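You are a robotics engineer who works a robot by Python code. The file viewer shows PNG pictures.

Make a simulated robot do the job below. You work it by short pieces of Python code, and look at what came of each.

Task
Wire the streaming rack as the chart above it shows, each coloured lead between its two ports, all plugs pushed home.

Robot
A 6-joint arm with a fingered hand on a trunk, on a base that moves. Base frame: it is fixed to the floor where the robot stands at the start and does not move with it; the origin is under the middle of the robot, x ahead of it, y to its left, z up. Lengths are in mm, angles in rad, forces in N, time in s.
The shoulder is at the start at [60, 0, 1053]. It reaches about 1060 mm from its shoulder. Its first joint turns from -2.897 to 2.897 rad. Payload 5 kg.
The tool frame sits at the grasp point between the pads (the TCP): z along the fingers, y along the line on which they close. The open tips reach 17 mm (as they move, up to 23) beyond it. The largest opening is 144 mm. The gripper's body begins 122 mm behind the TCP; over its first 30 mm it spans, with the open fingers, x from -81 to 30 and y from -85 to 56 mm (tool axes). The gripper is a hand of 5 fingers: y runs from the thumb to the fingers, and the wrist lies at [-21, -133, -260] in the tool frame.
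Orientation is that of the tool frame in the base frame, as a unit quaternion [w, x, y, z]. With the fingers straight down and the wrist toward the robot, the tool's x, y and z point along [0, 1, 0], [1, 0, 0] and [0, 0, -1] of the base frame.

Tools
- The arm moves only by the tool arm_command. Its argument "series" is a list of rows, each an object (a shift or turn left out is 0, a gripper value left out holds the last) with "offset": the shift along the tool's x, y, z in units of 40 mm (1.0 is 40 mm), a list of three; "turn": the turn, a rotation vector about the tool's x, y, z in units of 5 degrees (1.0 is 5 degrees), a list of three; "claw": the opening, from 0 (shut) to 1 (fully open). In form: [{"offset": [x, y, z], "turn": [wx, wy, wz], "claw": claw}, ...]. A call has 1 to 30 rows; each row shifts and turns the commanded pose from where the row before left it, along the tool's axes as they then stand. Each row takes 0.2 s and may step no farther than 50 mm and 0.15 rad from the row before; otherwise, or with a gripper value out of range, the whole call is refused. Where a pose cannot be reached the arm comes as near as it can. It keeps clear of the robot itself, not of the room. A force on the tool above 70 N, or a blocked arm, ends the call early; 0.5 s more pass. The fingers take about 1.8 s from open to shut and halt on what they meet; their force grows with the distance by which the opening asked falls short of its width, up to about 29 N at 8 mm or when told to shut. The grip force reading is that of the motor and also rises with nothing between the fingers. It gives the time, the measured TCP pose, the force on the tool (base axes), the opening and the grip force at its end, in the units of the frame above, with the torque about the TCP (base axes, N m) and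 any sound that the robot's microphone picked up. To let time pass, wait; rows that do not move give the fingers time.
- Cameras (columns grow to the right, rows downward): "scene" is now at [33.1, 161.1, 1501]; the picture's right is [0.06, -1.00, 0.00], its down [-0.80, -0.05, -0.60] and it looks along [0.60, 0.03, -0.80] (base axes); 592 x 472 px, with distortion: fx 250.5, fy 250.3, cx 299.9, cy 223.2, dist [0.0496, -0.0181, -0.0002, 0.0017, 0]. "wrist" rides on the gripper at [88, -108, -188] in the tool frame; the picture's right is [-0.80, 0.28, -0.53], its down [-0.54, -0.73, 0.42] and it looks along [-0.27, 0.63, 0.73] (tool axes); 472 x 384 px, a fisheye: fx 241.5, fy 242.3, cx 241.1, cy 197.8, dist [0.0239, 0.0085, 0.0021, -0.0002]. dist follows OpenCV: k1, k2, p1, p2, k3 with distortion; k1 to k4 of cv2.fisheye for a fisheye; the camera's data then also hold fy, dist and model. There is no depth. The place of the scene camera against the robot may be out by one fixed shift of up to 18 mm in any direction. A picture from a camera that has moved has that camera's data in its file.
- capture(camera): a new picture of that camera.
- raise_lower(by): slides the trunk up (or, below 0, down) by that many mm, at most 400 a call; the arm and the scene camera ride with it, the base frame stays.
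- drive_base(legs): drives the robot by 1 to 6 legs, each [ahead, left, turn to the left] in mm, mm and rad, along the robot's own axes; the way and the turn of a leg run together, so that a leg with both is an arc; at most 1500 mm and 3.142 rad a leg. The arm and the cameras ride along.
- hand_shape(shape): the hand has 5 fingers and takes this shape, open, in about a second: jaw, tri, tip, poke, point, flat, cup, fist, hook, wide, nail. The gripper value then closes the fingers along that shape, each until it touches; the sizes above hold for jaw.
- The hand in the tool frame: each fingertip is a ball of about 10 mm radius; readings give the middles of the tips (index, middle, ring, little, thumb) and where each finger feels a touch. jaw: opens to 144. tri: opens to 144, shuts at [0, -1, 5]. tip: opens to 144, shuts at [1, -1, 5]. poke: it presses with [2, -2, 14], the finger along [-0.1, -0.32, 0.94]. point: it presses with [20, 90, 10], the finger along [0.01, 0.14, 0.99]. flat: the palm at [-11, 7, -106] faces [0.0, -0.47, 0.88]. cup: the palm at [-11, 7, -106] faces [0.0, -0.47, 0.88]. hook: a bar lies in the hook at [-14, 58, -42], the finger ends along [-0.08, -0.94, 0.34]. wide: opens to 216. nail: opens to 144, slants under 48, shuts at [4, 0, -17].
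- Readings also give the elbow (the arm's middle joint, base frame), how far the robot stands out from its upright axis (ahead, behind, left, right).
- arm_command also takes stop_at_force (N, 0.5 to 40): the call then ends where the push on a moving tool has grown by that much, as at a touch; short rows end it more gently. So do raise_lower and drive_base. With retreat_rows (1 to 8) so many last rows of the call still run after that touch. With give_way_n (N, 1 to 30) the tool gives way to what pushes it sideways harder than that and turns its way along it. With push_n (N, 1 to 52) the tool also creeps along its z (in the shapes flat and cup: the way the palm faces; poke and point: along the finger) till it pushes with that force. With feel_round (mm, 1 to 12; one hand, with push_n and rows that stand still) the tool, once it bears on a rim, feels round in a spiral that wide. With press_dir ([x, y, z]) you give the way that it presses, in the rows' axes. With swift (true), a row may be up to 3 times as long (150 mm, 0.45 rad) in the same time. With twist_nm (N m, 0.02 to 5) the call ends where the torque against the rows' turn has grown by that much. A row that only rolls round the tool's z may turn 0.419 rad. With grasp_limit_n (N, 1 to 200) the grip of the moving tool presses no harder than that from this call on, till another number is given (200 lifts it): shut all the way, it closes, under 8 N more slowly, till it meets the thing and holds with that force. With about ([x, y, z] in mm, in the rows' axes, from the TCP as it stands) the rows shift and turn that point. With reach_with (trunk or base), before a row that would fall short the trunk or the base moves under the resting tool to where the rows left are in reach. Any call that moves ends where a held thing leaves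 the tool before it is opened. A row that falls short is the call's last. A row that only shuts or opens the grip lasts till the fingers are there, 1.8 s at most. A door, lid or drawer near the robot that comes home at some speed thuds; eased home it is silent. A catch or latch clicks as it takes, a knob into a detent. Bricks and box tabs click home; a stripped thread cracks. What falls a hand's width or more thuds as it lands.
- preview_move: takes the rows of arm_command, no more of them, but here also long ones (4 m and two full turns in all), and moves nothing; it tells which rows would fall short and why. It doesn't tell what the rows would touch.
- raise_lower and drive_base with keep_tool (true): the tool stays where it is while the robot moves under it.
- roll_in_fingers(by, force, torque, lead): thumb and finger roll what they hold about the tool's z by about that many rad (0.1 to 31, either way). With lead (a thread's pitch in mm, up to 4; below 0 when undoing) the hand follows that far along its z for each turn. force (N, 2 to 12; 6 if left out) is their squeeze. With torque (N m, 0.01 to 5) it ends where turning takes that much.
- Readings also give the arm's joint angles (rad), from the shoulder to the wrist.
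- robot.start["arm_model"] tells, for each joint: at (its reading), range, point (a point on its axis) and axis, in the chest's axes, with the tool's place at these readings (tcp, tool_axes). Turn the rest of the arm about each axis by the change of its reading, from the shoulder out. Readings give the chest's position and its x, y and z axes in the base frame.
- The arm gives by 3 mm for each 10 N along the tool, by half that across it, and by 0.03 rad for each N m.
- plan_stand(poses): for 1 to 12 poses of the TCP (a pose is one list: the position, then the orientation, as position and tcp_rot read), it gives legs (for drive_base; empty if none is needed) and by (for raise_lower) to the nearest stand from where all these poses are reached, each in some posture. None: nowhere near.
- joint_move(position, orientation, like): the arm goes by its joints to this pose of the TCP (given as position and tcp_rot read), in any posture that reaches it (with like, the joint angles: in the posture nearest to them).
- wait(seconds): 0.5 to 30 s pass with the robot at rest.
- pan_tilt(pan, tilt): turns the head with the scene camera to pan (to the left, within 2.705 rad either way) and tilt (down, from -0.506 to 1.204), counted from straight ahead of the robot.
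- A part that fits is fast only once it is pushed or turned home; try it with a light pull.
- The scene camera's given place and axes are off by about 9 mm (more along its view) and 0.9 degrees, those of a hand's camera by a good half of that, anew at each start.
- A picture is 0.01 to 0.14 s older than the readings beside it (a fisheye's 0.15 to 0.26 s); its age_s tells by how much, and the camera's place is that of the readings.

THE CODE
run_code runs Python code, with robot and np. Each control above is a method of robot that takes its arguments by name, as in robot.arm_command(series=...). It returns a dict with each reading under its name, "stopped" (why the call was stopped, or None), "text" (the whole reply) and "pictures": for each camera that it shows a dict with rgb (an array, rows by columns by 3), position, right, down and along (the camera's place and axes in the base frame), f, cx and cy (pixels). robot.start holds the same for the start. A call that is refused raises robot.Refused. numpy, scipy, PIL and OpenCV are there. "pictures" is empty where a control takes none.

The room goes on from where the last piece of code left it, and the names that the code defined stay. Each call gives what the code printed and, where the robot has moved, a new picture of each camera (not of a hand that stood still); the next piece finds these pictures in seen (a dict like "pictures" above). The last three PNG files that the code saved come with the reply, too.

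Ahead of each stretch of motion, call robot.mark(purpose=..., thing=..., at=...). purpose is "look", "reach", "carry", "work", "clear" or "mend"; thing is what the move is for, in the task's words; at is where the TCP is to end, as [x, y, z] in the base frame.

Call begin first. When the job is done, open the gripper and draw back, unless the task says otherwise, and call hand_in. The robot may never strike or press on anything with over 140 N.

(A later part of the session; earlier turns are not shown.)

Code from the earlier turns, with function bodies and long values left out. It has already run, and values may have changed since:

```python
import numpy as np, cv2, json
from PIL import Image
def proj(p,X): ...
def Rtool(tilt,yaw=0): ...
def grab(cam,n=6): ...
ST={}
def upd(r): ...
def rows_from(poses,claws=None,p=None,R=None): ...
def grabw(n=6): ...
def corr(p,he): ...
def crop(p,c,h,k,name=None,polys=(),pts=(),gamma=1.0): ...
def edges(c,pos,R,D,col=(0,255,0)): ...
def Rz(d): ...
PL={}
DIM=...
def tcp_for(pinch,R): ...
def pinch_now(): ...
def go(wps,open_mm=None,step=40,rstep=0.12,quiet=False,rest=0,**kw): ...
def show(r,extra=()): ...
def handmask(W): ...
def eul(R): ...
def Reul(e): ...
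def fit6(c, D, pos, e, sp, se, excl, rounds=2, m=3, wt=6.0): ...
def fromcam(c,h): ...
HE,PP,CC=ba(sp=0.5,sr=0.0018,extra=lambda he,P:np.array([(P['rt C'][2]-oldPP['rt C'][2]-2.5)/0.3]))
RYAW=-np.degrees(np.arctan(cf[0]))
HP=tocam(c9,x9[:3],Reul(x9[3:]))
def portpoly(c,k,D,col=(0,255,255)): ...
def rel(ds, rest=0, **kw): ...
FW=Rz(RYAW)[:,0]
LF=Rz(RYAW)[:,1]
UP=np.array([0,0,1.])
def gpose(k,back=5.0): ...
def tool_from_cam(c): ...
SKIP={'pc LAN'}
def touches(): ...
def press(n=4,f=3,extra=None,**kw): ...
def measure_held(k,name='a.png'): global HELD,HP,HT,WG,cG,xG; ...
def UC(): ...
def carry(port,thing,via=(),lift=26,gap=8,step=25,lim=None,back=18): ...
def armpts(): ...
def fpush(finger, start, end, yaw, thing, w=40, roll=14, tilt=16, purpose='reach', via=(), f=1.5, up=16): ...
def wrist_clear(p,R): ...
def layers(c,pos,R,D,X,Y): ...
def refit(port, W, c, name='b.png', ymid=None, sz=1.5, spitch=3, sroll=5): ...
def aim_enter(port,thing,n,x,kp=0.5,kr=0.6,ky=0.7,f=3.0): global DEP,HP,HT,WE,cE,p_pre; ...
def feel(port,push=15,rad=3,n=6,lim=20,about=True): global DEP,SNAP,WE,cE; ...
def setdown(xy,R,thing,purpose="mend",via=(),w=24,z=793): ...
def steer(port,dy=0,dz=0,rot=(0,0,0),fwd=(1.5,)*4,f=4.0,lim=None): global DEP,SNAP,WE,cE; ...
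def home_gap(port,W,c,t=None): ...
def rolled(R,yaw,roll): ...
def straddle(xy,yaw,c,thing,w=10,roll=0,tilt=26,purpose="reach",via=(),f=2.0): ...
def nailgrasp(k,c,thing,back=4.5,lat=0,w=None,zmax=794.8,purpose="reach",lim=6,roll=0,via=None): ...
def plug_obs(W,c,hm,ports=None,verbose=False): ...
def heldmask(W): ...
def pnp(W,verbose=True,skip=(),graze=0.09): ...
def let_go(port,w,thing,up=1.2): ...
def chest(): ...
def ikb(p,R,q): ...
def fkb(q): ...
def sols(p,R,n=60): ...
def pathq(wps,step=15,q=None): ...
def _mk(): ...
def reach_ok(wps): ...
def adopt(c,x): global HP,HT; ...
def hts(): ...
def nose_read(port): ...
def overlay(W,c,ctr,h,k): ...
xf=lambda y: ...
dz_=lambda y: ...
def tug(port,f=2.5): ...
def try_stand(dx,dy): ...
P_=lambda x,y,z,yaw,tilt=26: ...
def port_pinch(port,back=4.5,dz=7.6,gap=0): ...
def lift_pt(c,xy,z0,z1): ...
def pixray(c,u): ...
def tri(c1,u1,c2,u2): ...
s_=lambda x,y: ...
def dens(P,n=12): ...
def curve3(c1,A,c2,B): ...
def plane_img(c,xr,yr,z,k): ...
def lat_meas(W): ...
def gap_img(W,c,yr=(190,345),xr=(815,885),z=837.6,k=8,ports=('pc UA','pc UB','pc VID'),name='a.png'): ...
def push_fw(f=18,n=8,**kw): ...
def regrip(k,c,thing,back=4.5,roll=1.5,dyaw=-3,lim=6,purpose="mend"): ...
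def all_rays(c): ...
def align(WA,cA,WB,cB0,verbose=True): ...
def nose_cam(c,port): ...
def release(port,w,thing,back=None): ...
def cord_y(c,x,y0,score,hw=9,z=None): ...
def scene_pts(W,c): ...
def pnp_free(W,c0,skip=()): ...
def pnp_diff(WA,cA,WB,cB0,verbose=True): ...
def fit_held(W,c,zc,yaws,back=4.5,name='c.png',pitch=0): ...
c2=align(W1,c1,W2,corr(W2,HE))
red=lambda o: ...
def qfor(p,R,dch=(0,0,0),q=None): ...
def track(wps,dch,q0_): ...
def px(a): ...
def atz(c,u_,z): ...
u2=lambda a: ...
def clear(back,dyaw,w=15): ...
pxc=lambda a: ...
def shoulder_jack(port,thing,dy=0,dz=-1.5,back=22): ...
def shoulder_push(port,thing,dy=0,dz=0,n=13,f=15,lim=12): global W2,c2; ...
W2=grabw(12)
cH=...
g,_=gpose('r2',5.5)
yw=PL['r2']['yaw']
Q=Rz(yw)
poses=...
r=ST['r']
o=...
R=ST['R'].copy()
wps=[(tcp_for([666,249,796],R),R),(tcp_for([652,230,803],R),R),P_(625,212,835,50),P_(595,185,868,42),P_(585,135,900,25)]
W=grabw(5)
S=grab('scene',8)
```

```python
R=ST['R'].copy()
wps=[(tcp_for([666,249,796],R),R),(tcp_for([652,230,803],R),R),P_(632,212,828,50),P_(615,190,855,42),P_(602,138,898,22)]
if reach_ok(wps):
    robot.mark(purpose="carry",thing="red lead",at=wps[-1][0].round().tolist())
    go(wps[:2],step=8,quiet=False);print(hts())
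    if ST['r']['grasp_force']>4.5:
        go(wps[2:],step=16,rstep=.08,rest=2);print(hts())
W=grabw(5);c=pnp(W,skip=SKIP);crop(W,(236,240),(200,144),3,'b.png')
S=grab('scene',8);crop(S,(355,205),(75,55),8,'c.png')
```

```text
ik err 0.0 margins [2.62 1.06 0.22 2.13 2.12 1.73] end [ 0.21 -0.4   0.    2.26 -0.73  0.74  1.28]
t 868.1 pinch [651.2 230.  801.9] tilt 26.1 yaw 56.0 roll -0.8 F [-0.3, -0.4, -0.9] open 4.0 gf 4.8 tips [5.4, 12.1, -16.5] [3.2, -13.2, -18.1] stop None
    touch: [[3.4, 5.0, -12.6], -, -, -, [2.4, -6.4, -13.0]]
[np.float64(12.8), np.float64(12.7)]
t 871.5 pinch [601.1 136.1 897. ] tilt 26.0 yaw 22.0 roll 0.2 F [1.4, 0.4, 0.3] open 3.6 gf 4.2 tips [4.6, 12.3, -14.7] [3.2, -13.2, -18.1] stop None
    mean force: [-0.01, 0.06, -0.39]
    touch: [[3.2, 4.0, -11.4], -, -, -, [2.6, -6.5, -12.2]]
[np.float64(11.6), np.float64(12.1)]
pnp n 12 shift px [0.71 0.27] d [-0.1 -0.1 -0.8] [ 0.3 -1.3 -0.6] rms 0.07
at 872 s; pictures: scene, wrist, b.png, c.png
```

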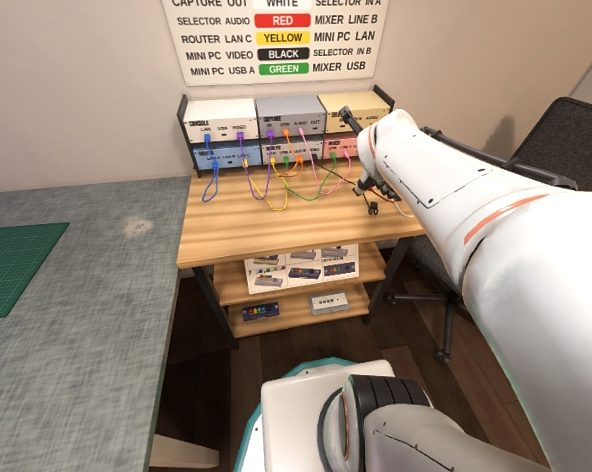

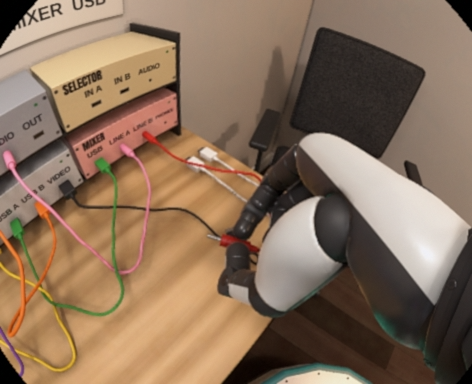

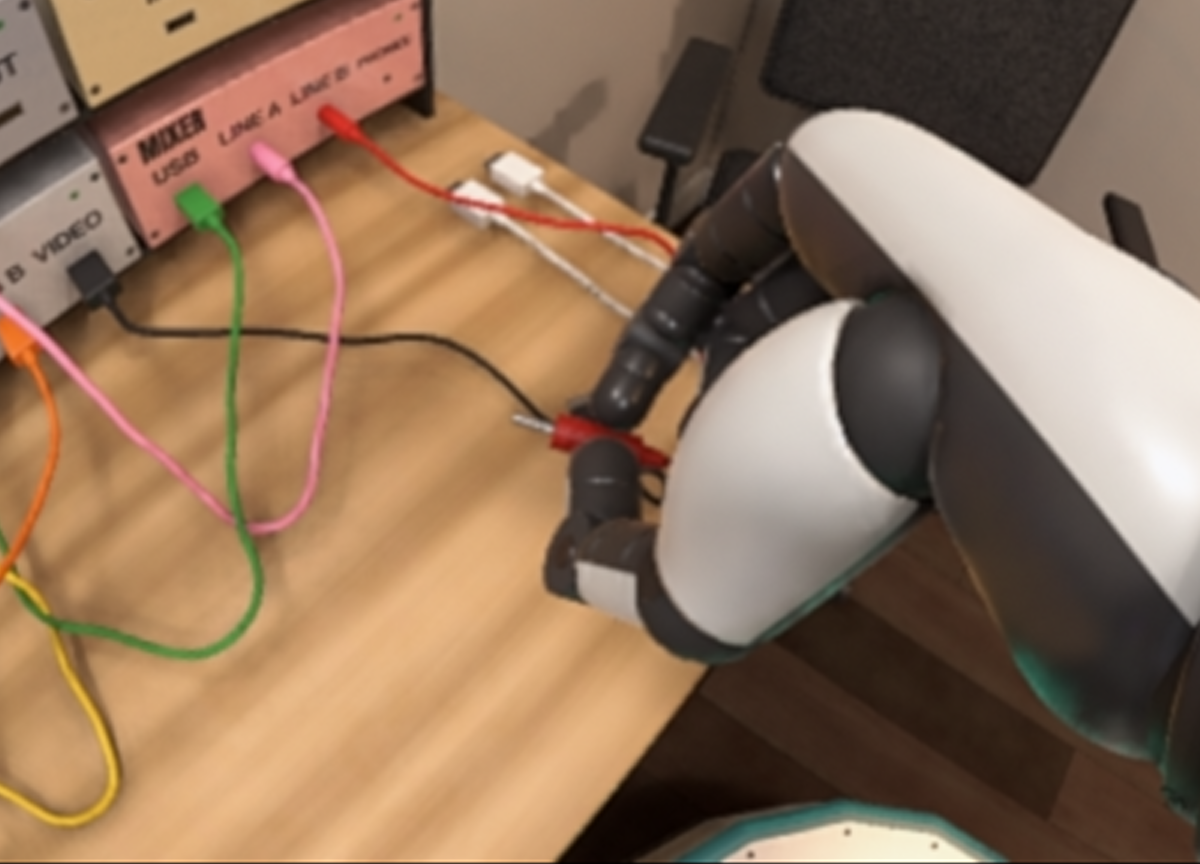

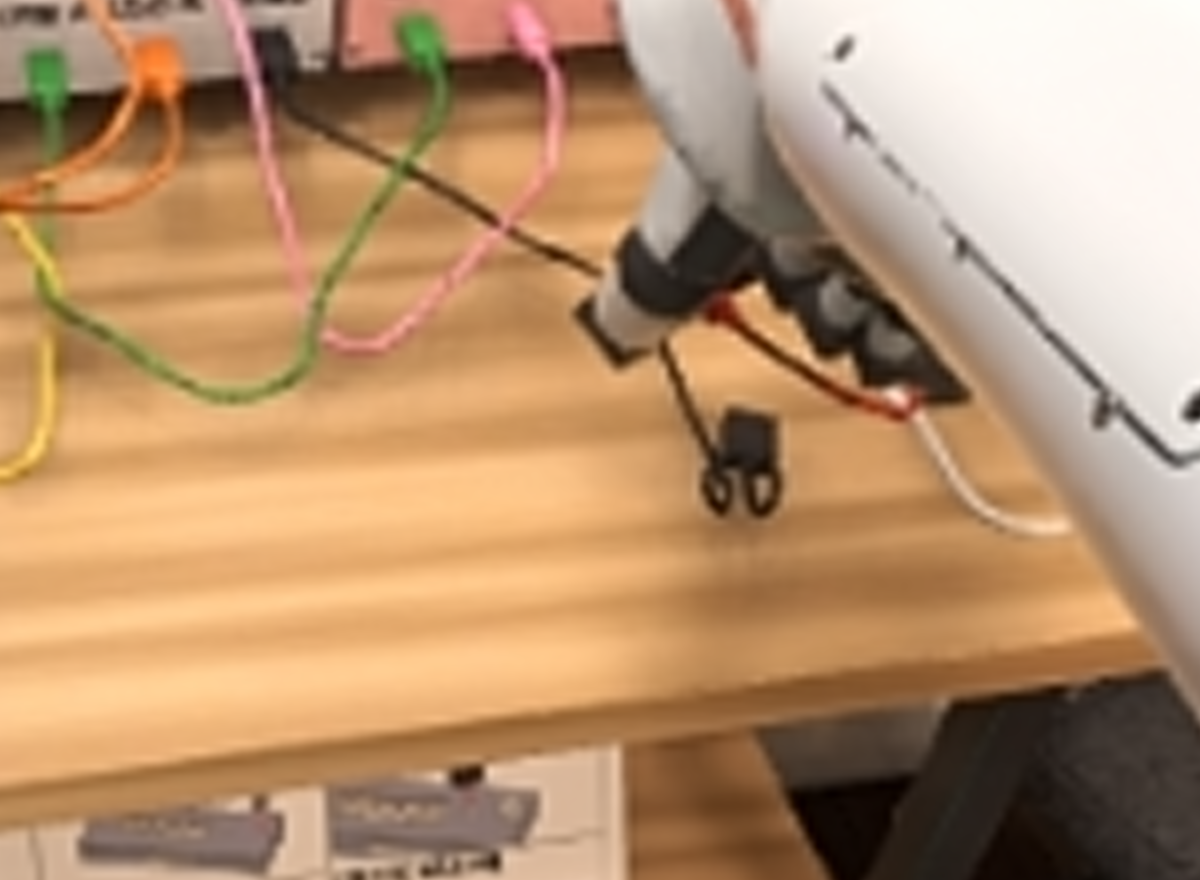

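```python
D=DIM['jack'];pp,Rp=fromcam(c,HP);x,e,_=fit6(c,D,pp,eul(Rp),[2,2,.2],[4,.5,.5],handmask(W));print((x-np.r_[pp,eul(Rp)]).round(1),round(e,1))
carry('sel AUD',"red lead",via=[P_(635,100,925,8),P_(715,62,940,-1)],lift=0,gap=20,back=30,step=20,lim=8);print(hts(),nose_read('sel AUD').round(1))
WC=grabw(10);cC=pnp(WC,'v',skip=SKIP);uu=proj(cC,np.array([PP['sel AUD']]))[0]
pp,Rp=fromcam(cC,HP);xC,e,_=fit6(cC,D,pp,eul(Rp),[2,2,.2],[4,.5,.5],handmask(WC));print(xC.round(1),round(e,1))
Image.fromarray(np.hstack([crop(WC,(uu+UC())/2,(44,30),8,gamma=.7),crop(WC,(uu+UC())/2,(44,30),8,gamma=.7,polys=edges(cC,xC[:3],Reul(xC[3:]),D)+portpoly(cC,'sel AUD',D))])).save('a.png')
```

```text
[ 0.1  1.3 -0.  -2.   0.3  0. ] 9.3
ik err 0.0 margins [2.67 1.12 0.37 1.83 1.64 1.43] end [ 0.18  0.37  0.    1.33 -1.03  1.23  1.52]
t 876.0 pinch [825.2  40.1 935.5] tilt 26.0 yaw -3.6 roll -0.8 F [-1.0, -0.6, 0.5] open 3.7 gf 3.7 tips [4.7, 11.6, -16.4] [3.3, -14.4, -16.6] stop None
    mean force: [0.1, 0.16, -0.39]
    touch: [[1.6, 4.2, -10.6], -, -, -, [1.5, -5.2, -13.0]]
pnp n 4 shift px [1.28 0.33] d [-1.  -0.1  0.2] [ 0.3 -0.9  1. ] rms 0.19
nose rigid [-16.    3.    0.4] [ 0.4 -0.  -0.2]  refit [-15.4   2.7   0.4] [-2.7  0.3 -0.1] rms 9.0
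[np.float64(10.2), np.float64(12.3)] [-19.5   2.7  -0.1]
   mx A [1.42 0.28] rms 3.9
   mx USB [1.2  0.75] rms 6.9
   mx B [0.95 0.02] rms 3.7
[('sel A', [1.5, 0.4], np.float64(0.22)), ('mx A', [1.4, 0.3], None), ('mx USB', [1.2, 0.8], None), ('mx B', [1.0, 0.0], None)]
pnp n 4 shift px [1.31 0.34] d [-1.  -0.1  0.2] [ 0.3 -0.9  1.1] rms 0.19
[834.2  41.4 928.8  -1.6   0.2  -0.1] 8.9
at 876 s; pictures: scene, wrist, b.png, a.png
```

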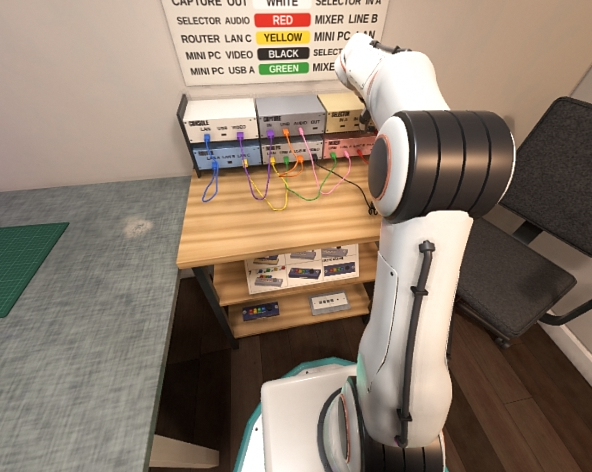

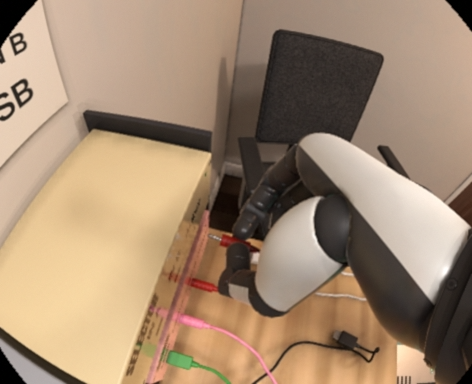

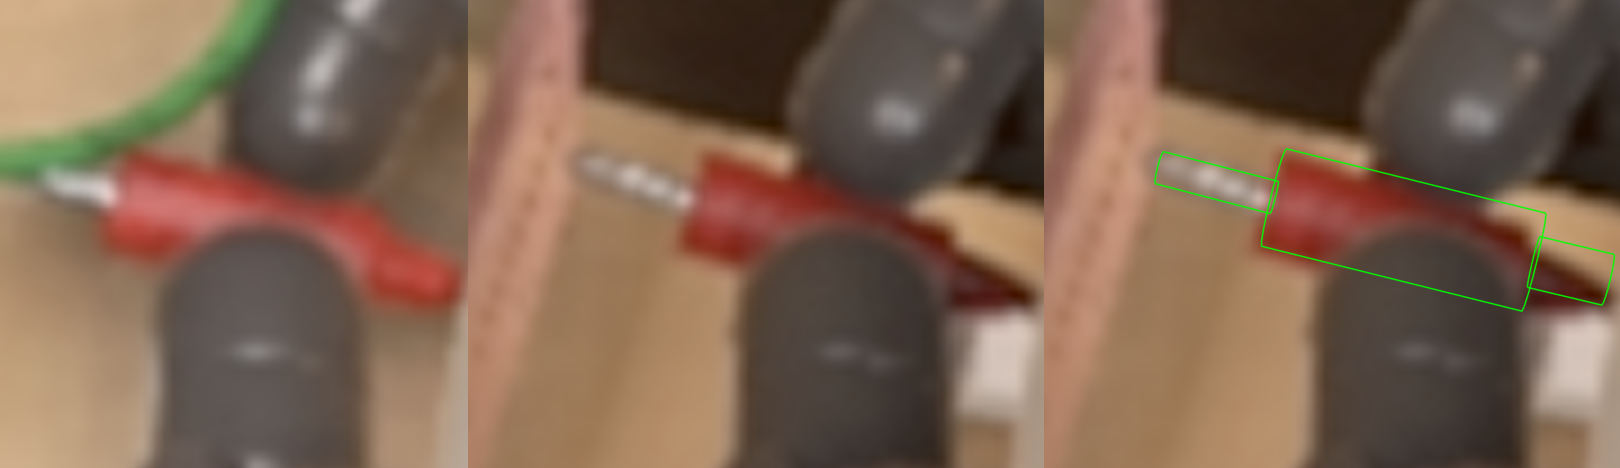

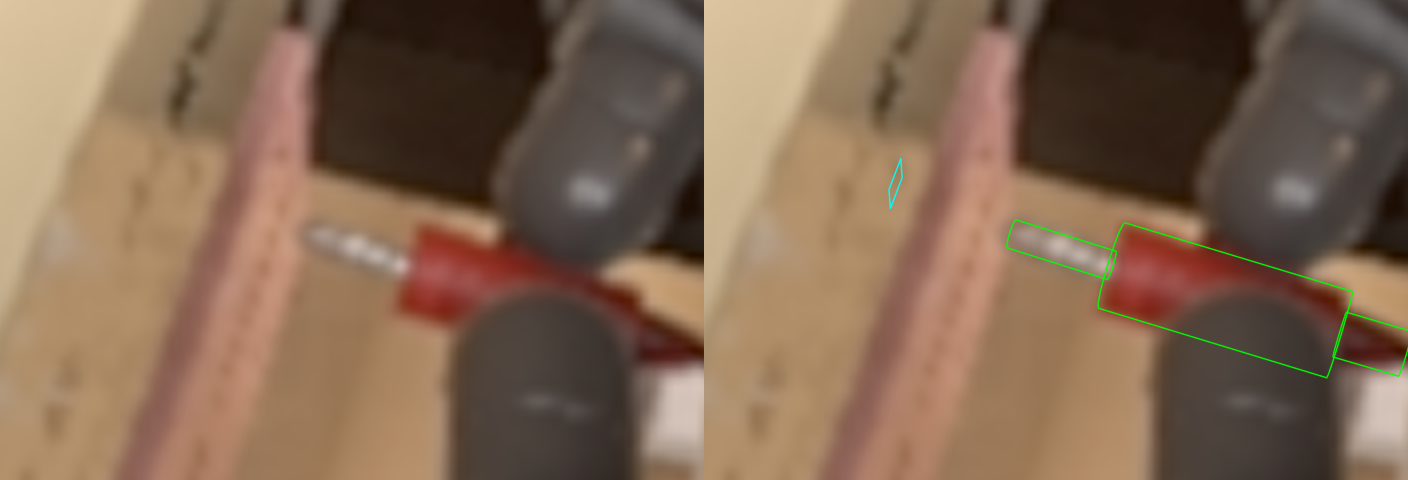

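```python
xm=xC.copy();xm[2]-=0.8;xm[1]-=0.35;xm[4]=1.5;xm[3]+=0.6;adopt(cC,xm);print(nose_cam(cC,'sel AUD').round(1),nose_read('sel AUD').round(1))
crop(WC,uu,(14,14),22,'c.png',gamma=1.0,polys=portpoly(cC,'sel AUD',D))
robot.mark(purpose="work",thing="red lead into selector AUDIO",at=(ST['p']+FW*12).round().tolist())
steer('sel AUD',dy=-2.4,dz=-0.2,rot=(2.0,-1.2,0),fwd=(2.5,3,3,3,.01,.01,.01),f=3)
print('read',nose_read('sel AUD').round(1),hts())
WE=grabw(10);cE=pnp(WE,'v',skip=SKIP|{'sel AUD'});cB=align(WC,cC,WE,corr(WE,HE))
print('pnp',nose_cam(cE,'sel AUD').round(1),'align',nose_cam(cB,'sel AUD').round(1))
pp,Rp=fromcam(cB,HP);xE,e,_=fit6(cB,D,pp,eul(Rp),[2,2,.2],[4,.5,.5],handmask(WE));print((xE-np.r_[pp,eul(Rp)]).round(1),eul(Rp).round(1),round(e,1))
Image.fromarray(np.hstack([crop(WE,UC()-[14,-16],(36,44),9,gamma=.7),crop(WE,UC()-[14,-16],(36,44),9,gamma=.7,polys=edges(cB,pp,Rp,D)+portpoly(cB,'sel AUD',D)+edges(cB,PP['mx B']-FW*14,Rz(RYAW),{**D,'l':.01}))])).save('a.png')
```

```text
[-15.4   2.6   0.2] [-18.9   2.2  -0.3]
t 877.5 pinch [840.1  36.7 935.3] tilt 25.1 yaw -1.8 roll -0.9 F [-0.2, -0.7, -0.1] open 3.7 gf 3.8 tips [4.7, 11.6, -16.4] [3.3, -14.4, -16.6] stop None
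    mean force: [0.02, 0.64, -0.08]
    torque: [0.03, -0.04, 0.01]
    touch: [[2.1, 4.0, -10.7], -, -, -, [2.0, -5.8, -12.3]]
nose [-4.3 -0.3 -1. ] snap False
read [-4.3 -0.4 -0.9] [np.float64(10.5), np.float64(11.9)]
   mx A [1.59 0.35] rms 4.0
   mx USB [1.39 0.59] rms 7.1
   mx B [1.45 0.51] rms 3.5
[('sel A', [1.9, 1.4], np.float64(0.17)), ('sel B', [2.4, 0.2], np.float64(0.16)), ('mx A', [1.6, 0.4], None), ('mx USB', [1.4, 0.6], None), ('mx B', [1.5, 0.5], None)]
pnp n 5 shift px [1.59 0.51] d [-1.5 -0.2  0.3] [ 0.6 -1.1  0.2] rms 0.28
align n [1200, 1000, 600] d [0.46 0.12 1.88] [-0.4 -5.3 -0.4] med res 0.35
pnp [-4.1 -0.2 -1.2] align [-4.5 -0.2  1.1]
[-0.  -0.  -0.1  0.7  0.1  0. ] [ 0.6  0.7 -0. ] 9.4
at 878 s; pictures: scene, wrist, c.png, b.png, a.png
```

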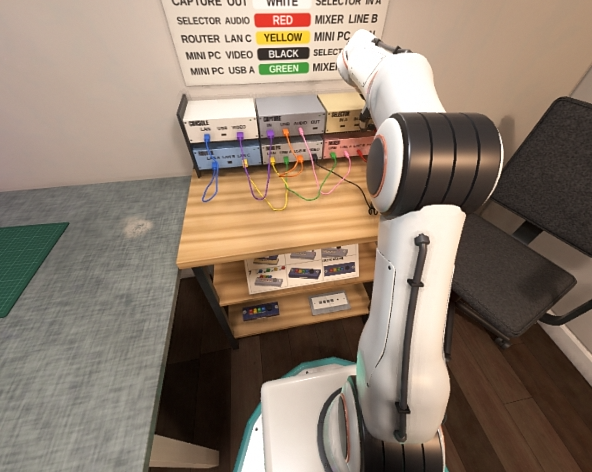

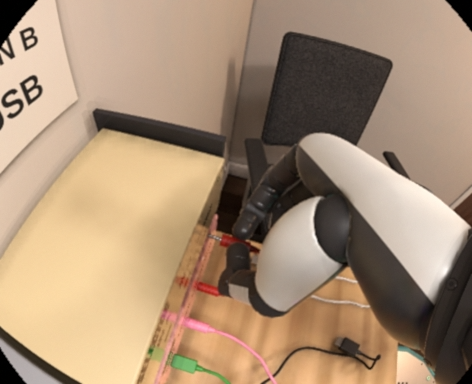

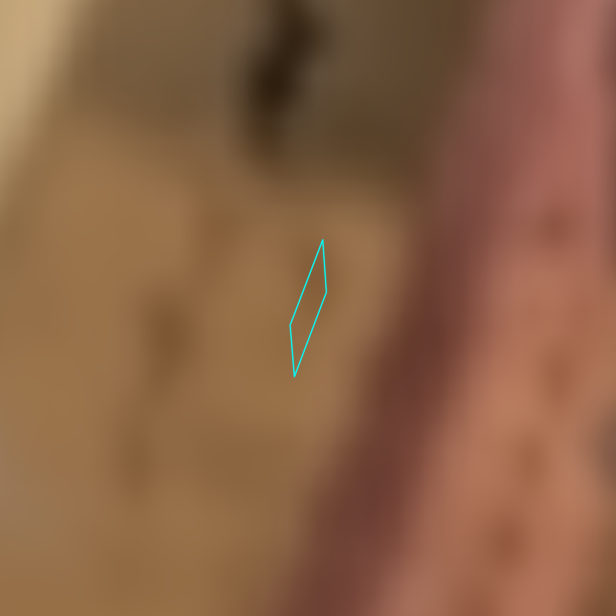

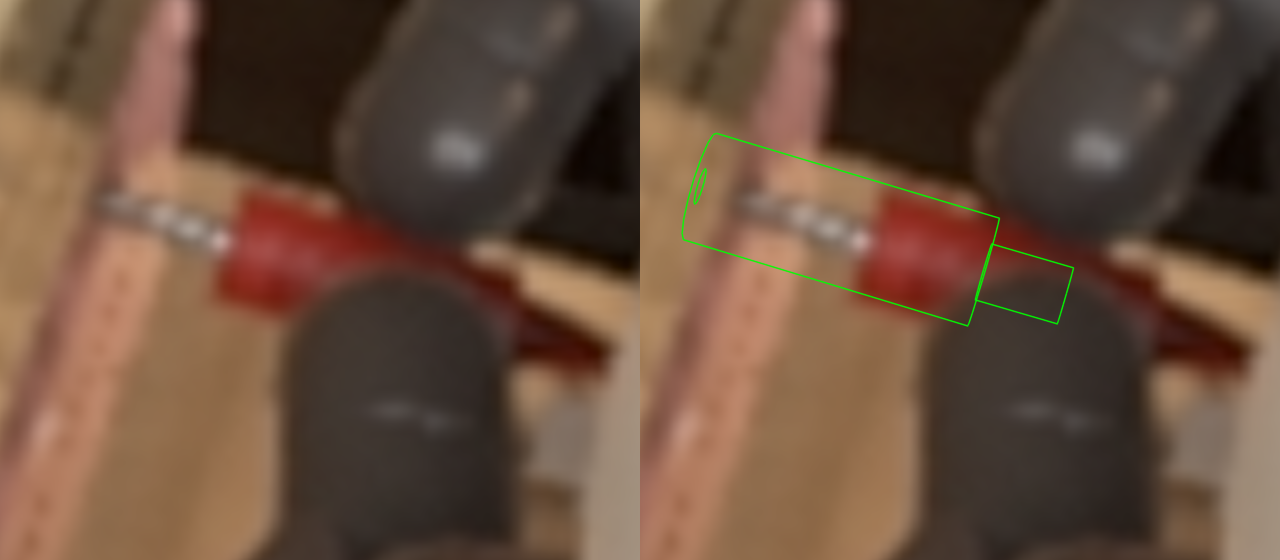

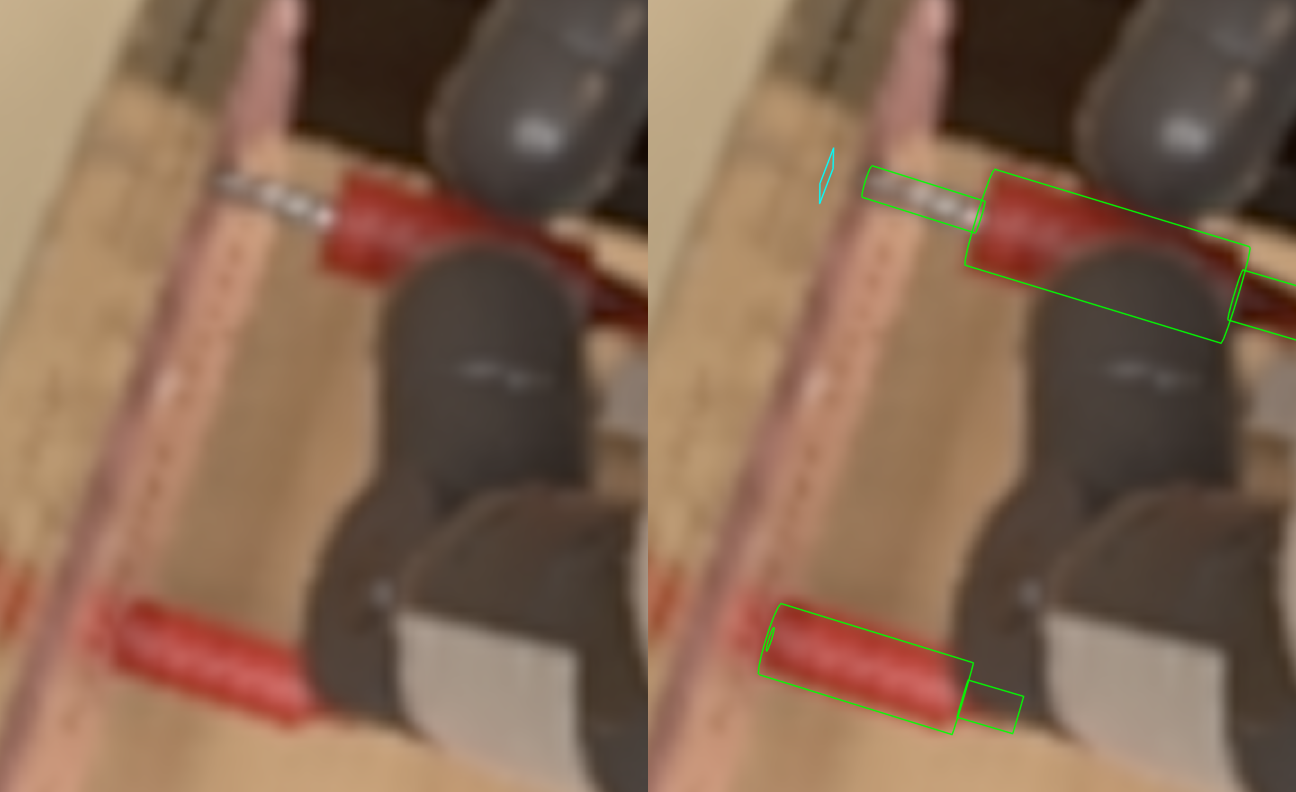

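```python
steer('sel AUD',dy=-0.2,dz=0.2,fwd=(0.3,0.3,0.3)+(1.2,)*6,f=3.0,lim=10)
print('read',nose_read('sel AUD').round(1),hts())
WE2=grabw(8);cB2=pnp(WE2,'v',skip=SKIP|{'sel AUD'})
pp,Rp=fromcam(cB2,HP);xE,e,_=fit6(cB2,D,pp,eul(Rp),[3,2,.2],[4,.5,.5],handmask(WE2));print((xE-np.r_[pp,eul(Rp)]).round(1),round(e,1),(Rz(RYAW).T@(xE[:3]+Reul(xE[3:])[:,0]*26.5-PP['sel AUD'])).round(1))
Image.fromarray(np.hstack([crop(WE2,UC()-[8,0],(32,24),10,gamma=.7),crop(WE2,UC()-[8,0],(32,24),10,gamma=.7,polys=edges(cB2,xE[:3],Reul(xE[3:]),D)+portpoly(cB2,'sel AUD',D))])).save('a.png')
```

```text
t 879.8 pinch [845.8  34.2 936.3] tilt 25.1 yaw -1.8 roll -0.8 F [-1.2, 0.9, -0.3] open 4.0 gf 4.3 tips [4.7, 11.6, -16.4] [2.8, -13.9, -18.3] stop None
    torque: [0.01, -0.02, -0.01]
    touch: [[0.5, 4.3, -9.8], -, -, -, [3.4, -5.5, -9.7]]
nose [ 1.9 -1.5  0.2] snap False
read [ 1.4 -3.   0.1] [np.float64(9.0), np.float64(10.2)]
   mx A [0.97 0.12] rms 4.1
   mx B [0.62 0.02] rms 4.0
[('sel B', [-0.6, -0.2], np.float64(0.13)), ('mx A', [1.0, 0.1], None), ('mx B', [0.6, 0.0], None)]
pnp n 3 shift px [0.62 0.02] d [-0.2  0.1  0.1] [ 0.2 -1.3  1.1] rms 0.53
[ 0.4  0.2  0.   2.8  0.1 -0. ] 8.1 [ 2.3 -0.   0.3]
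at 880 s; pictures: scene, wrist, b.png, a.png
```

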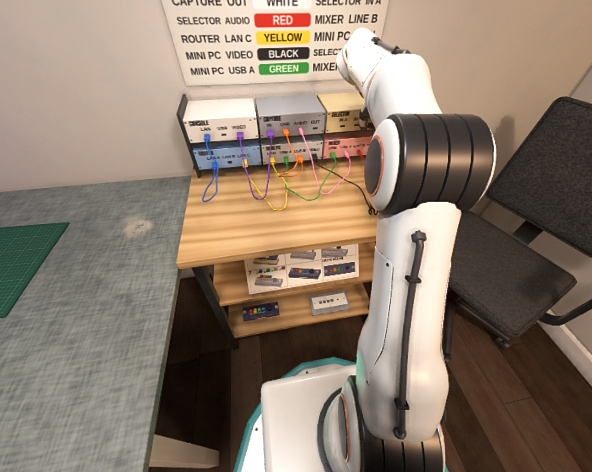

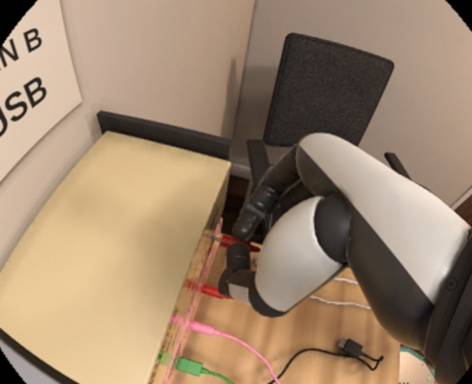

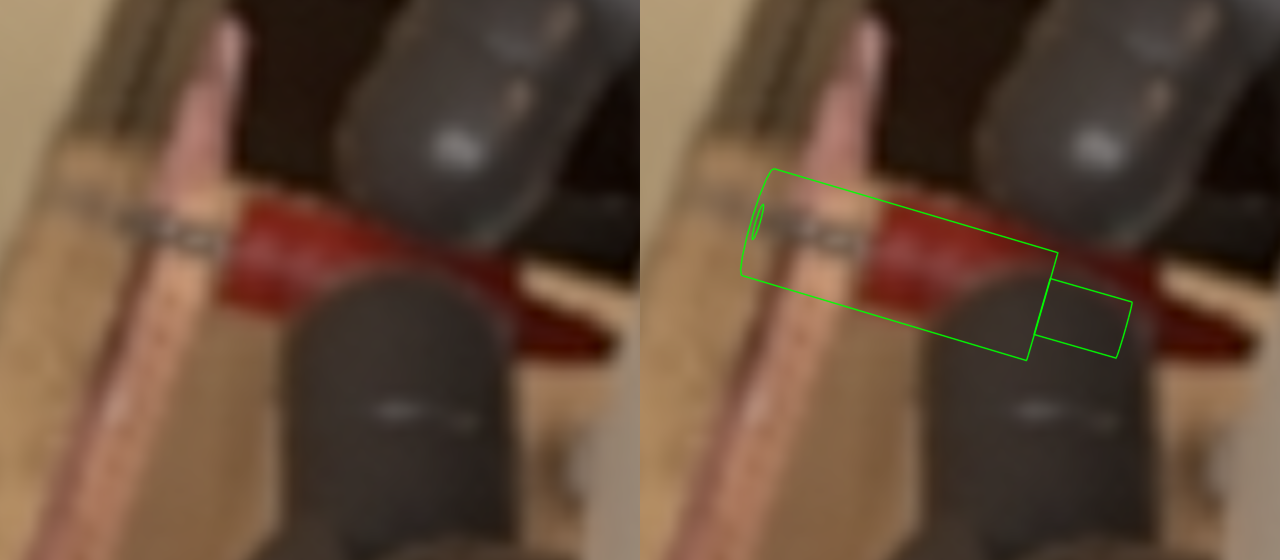

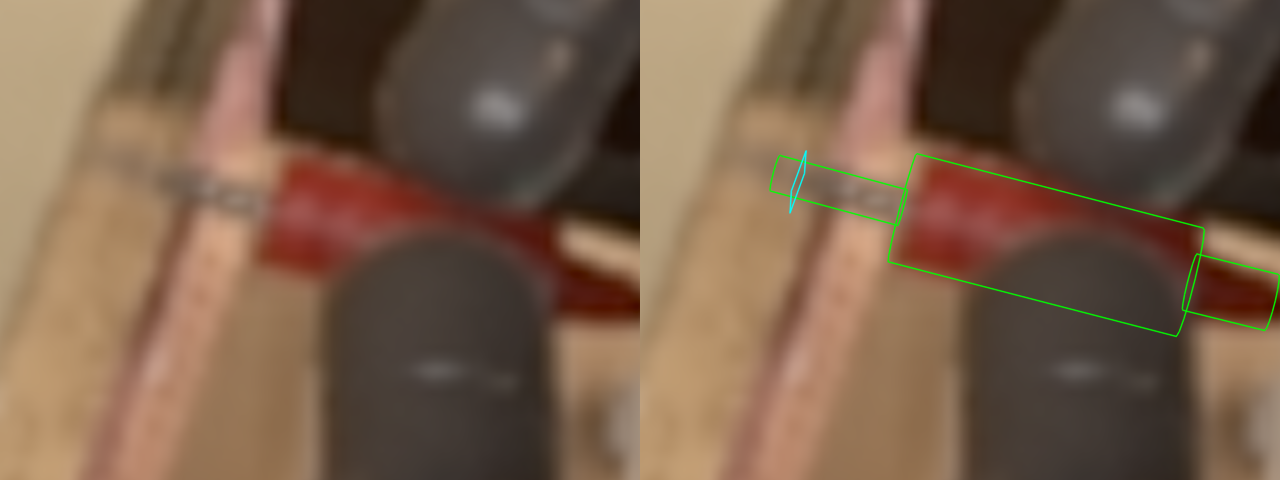

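```python
R=ST['R'].copy()
rows=[{'claw':0,'offset':(R.T@(LF*0.8+FW*0.4-UP*0.3)/40).tolist()}]*2+[{'offset':(R.T@(FW*0.8)/40).tolist()}]*4
r=upd(robot.arm_command(series=rows,grasp_limit_n=12,stop_at_force=5));show(r);print(hts())
WE2=grabw(8);cB2=pnp(WE2,'v',skip=SKIP|{'sel AUD'})
pt,Rt=tool_from_cam(cB2);t=ST['r']['touch'];m=(np.array(t[0])+np.array(t[4]))/2
print('contact cam',(Rz(RYAW).T@(pt+Rt@m-PP['sel AUD'])).round(1),'pinch read',(Rz(RYAW).T@(pinch_now()-PP['sel AUD'])).round(1))
Image.fromarray(np.hstack([crop(WE2,UC()-[8,0],(32,24),10,gamma=.7),crop(WE2,UC()-[8,0],(32,24),10,gamma=.7,polys=edges(cB2,PP['sel AUD']-FW*22.5,Rz(RYAW),D)+portpoly(cB2,'sel AUD',D))])).save('a.png')
```

```text
t 881.3 pinch [849.4  39.3 936.6] tilt 24.9 yaw -1.9 roll -0.9 F [-3.7, -0.6, 0.3] open 3.5 gf 12.1 tips [4.7, 11.6, -16.4] [2.8, -13.9, -18.3] stop None
    touch: [[3.2, 5.1, -9.5], -, -, -, [3.3, -5.9, -9.5]]
[np.float64(9.9), np.float64(10.0)]
   mx A [0.31 0.29] rms 4.0
[('mx A', [0.3, 0.3], None)]
pnp: too few
contact cam [-22.    0.2  -0. ] pinch read [-26.7   1.6   8. ]
at 881 s; pictures: scene, wrist, a.png
```

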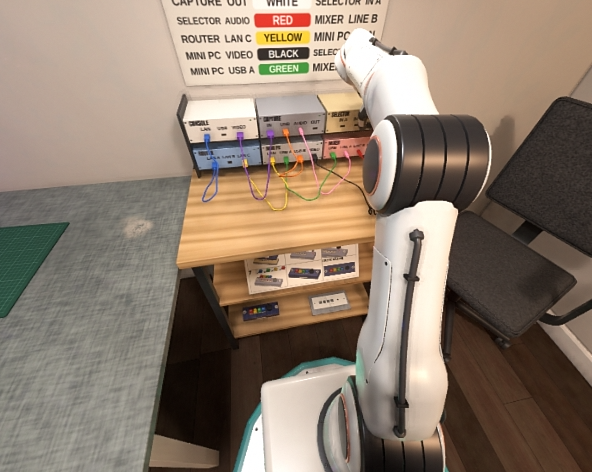

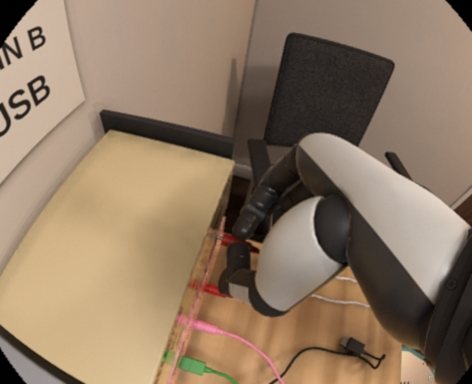

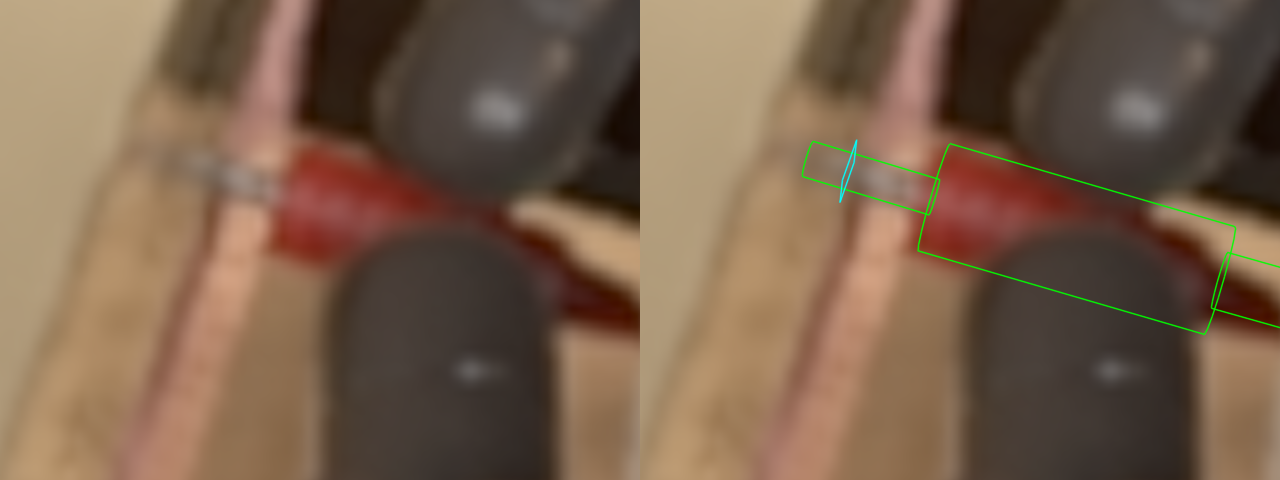

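```python
r=rel([FW*0.9]*2,stop_at_force=3.5)
shoulder_jack('sel AUD',"red lead into selector AUDIO",dy=0,dz=-1.8,back=23)
```

```text
t 881.9 pinch [850.8  36.9 935.4] tilt 24.9 yaw -1.8 roll -0.9 F [-4.9, -0.9, 0.9] open 3.5 gf 12.2 tips [4.7, 11.6, -16.4] [1.4, -13.4, -17.8] stop None
    touch: [[2.5, 5.3, -10.4], -, -, -, [2.4, -6.5, -10.3]]
t 885.4 pinch [829.9  36.5 933.8] tilt 24.9 yaw -1.8 roll -0.9 F [0.1, 0.6, -1.1] open 11.2 gf 0.1 tips [3.8, 17.7, -15.5] [3.1, -17.0, -17.6] stop None
pnp n 5 shift px [0.28 0.43] d [-0.1 -0.2 -0. ] [ 1.2 -0.5 -0.2] rms 0.17
pinch cam [-45.8  -0.6   5.6] read [-46.2  -0.8   5.2]
at 886 s; pictures: scene, wrist, a.png
```

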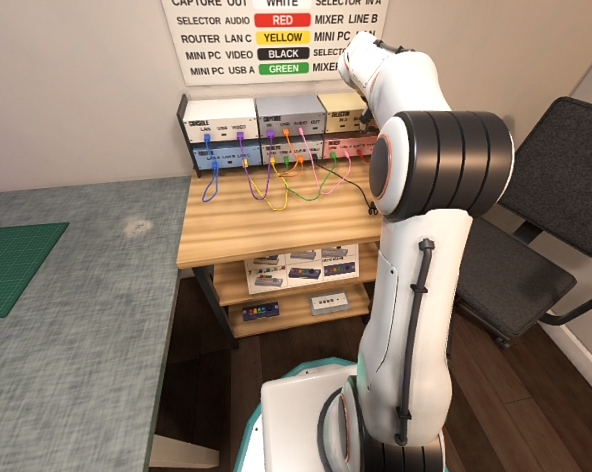

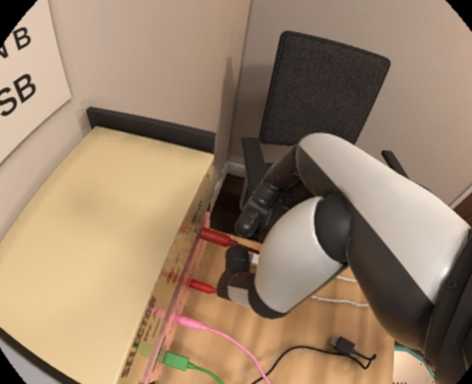

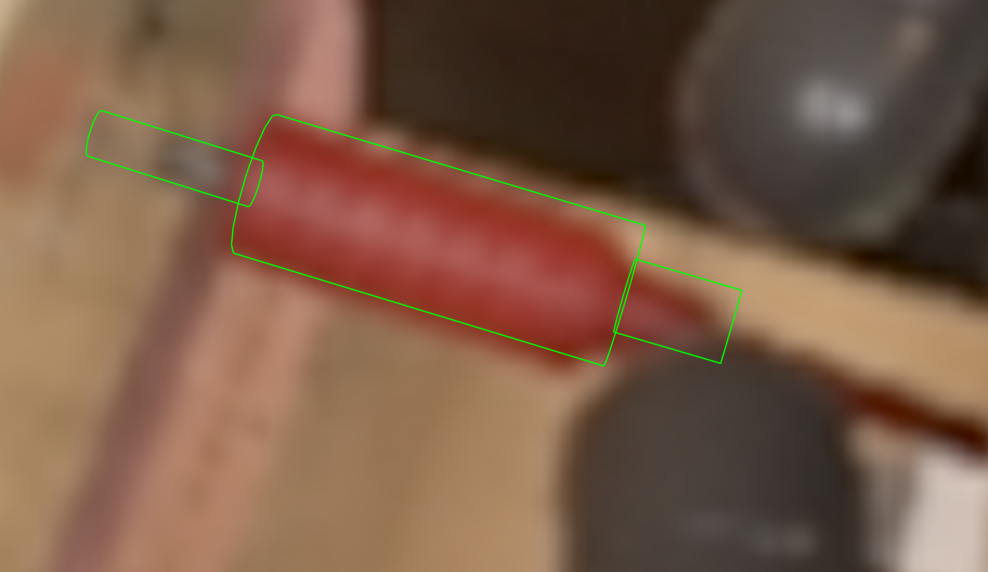

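```python
shoulder_push('sel AUD',"red lead into selector AUDIO",dy=0.3,dz=-0.6)
crop(W2,(320,320),(90,64),6,'b.png',gamma=.8)
```

```text
t 887.4 pinch [829.4  36.9 933.4] tilt 24.9 yaw -1.7 roll -0.7 F [-2.7, 0.7, -0.3] open 0.0 gf 5.4 tips [5.2, 8.8, -15.9] [2.1, -11.9, -17.3] stop None
    mean force: [-2.74, 0.34, 0.11]
    touch: [[5.8, 1.8, -10.1], -, -, -, [6.5, -3.9, -9.9]]
t 889.8 pinch [836.6  37.  934.3] tilt 25.1 yaw -1.9 roll -1.0 F [-4.7, 1.0, 1.0] open 0.0 gf 5.1 tips [5.2, 8.8, -15.9] [2.1, -10.8, -18.0] stop stopped in row 10: the force on the tool changed by as much as was asked; the commanded pose now lies on the row's line, as far along as the tool got
    touch: [[6.8, 2.0, -8.4], -, -, -, [8.0, -3.7, -9.0]]
    heard: snap
    stopped in row 10: the force on the tool changed by as much as was asked; the commanded pose now lies on the row's line, as far along as the tool got
pnp n 4 shift px [1.35 0.86] d [-0.9 -0.6  0.3] [ 0.5 -1.2  1. ] rms 0.16
at 890 s; pictures: scene, wrist, a.png, b.png
```

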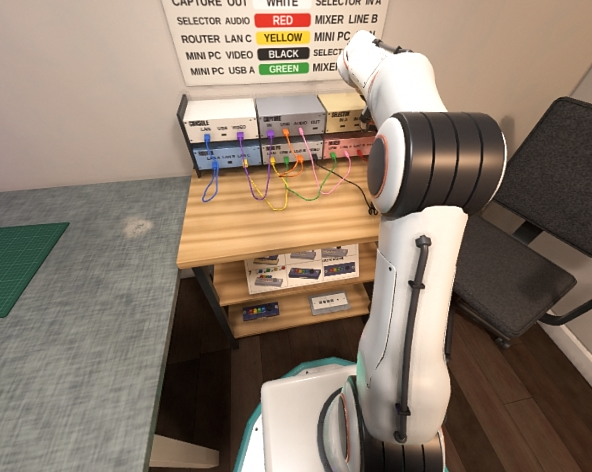

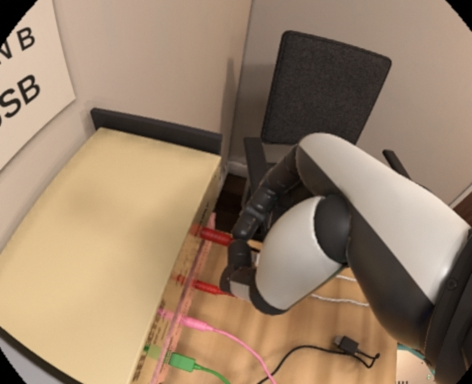

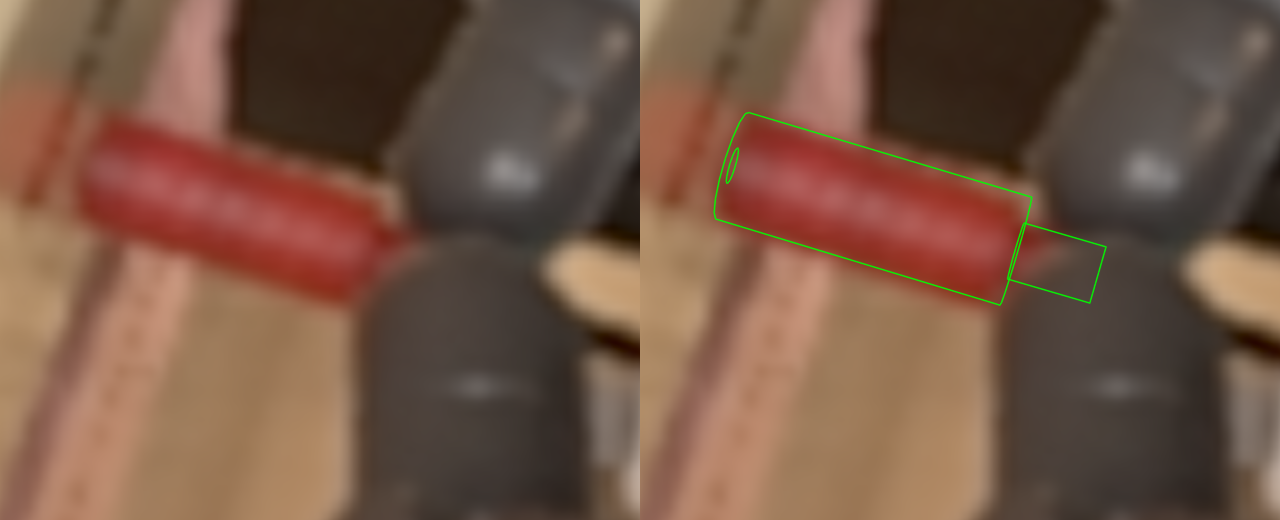

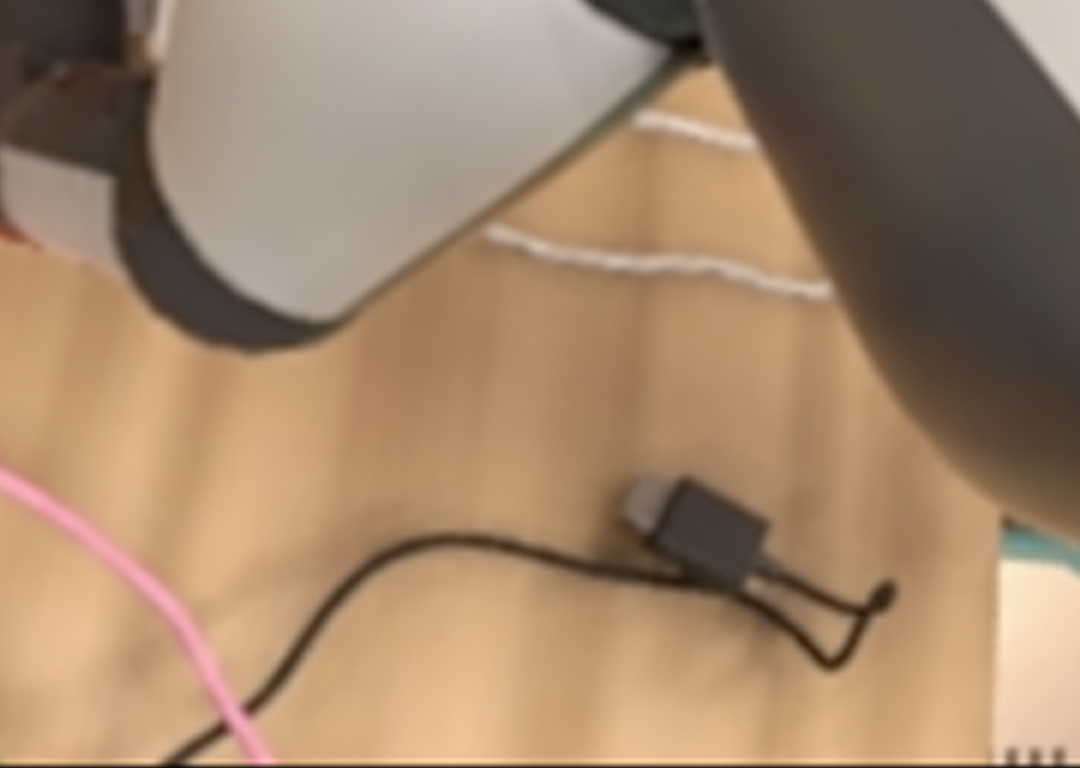

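```python
W2=grabw(12);uu=proj(c2,np.array([PP['sel AUD']]))[0];im0=crop(W2,uu,(12,10),26,gamma=.7)
r=rel([FW*1.2]*7,stop_at_force=14)
W3=grabw(12);c3=pnp(W3,skip=SKIP|{'sel AUD'});uu=proj(c3,np.array([PP['sel AUD']]))[0]
Image.fromarray(np.hstack([im0,crop(W3,uu,(12,10),26,gamma=.7)])).save('a.png')
```

```text
t 891.6 pinch [836.7  36.7 934.3] tilt 25.1 yaw -1.8 roll -1.3 F [-6.2, -0.1, 1.3] open 0.0 gf 5.0 tips [5.2, 8.8, -15.9] [2.1, -10.8, -18.0] stop stopped in row 6: the force on the tool changed by as much as was asked; the commanded pose now lies on the row's line, as far along as the tool got
    touch: [[7.1, 3.1, -7.6], -, -, -, [8.8, -4.1, -8.7]]
    stopped in row 6: the force on the tool changed by as much as was asked; the commanded pose now lies on the row's line, as far along as the tool got
pnp n 4 shift px [0.45 1.12] d [-0.3 -0.8  0.4] [ 1.  -0.3  0.9] rms 0.15
at 892 s; pictures: scene, wrist, a.png
```

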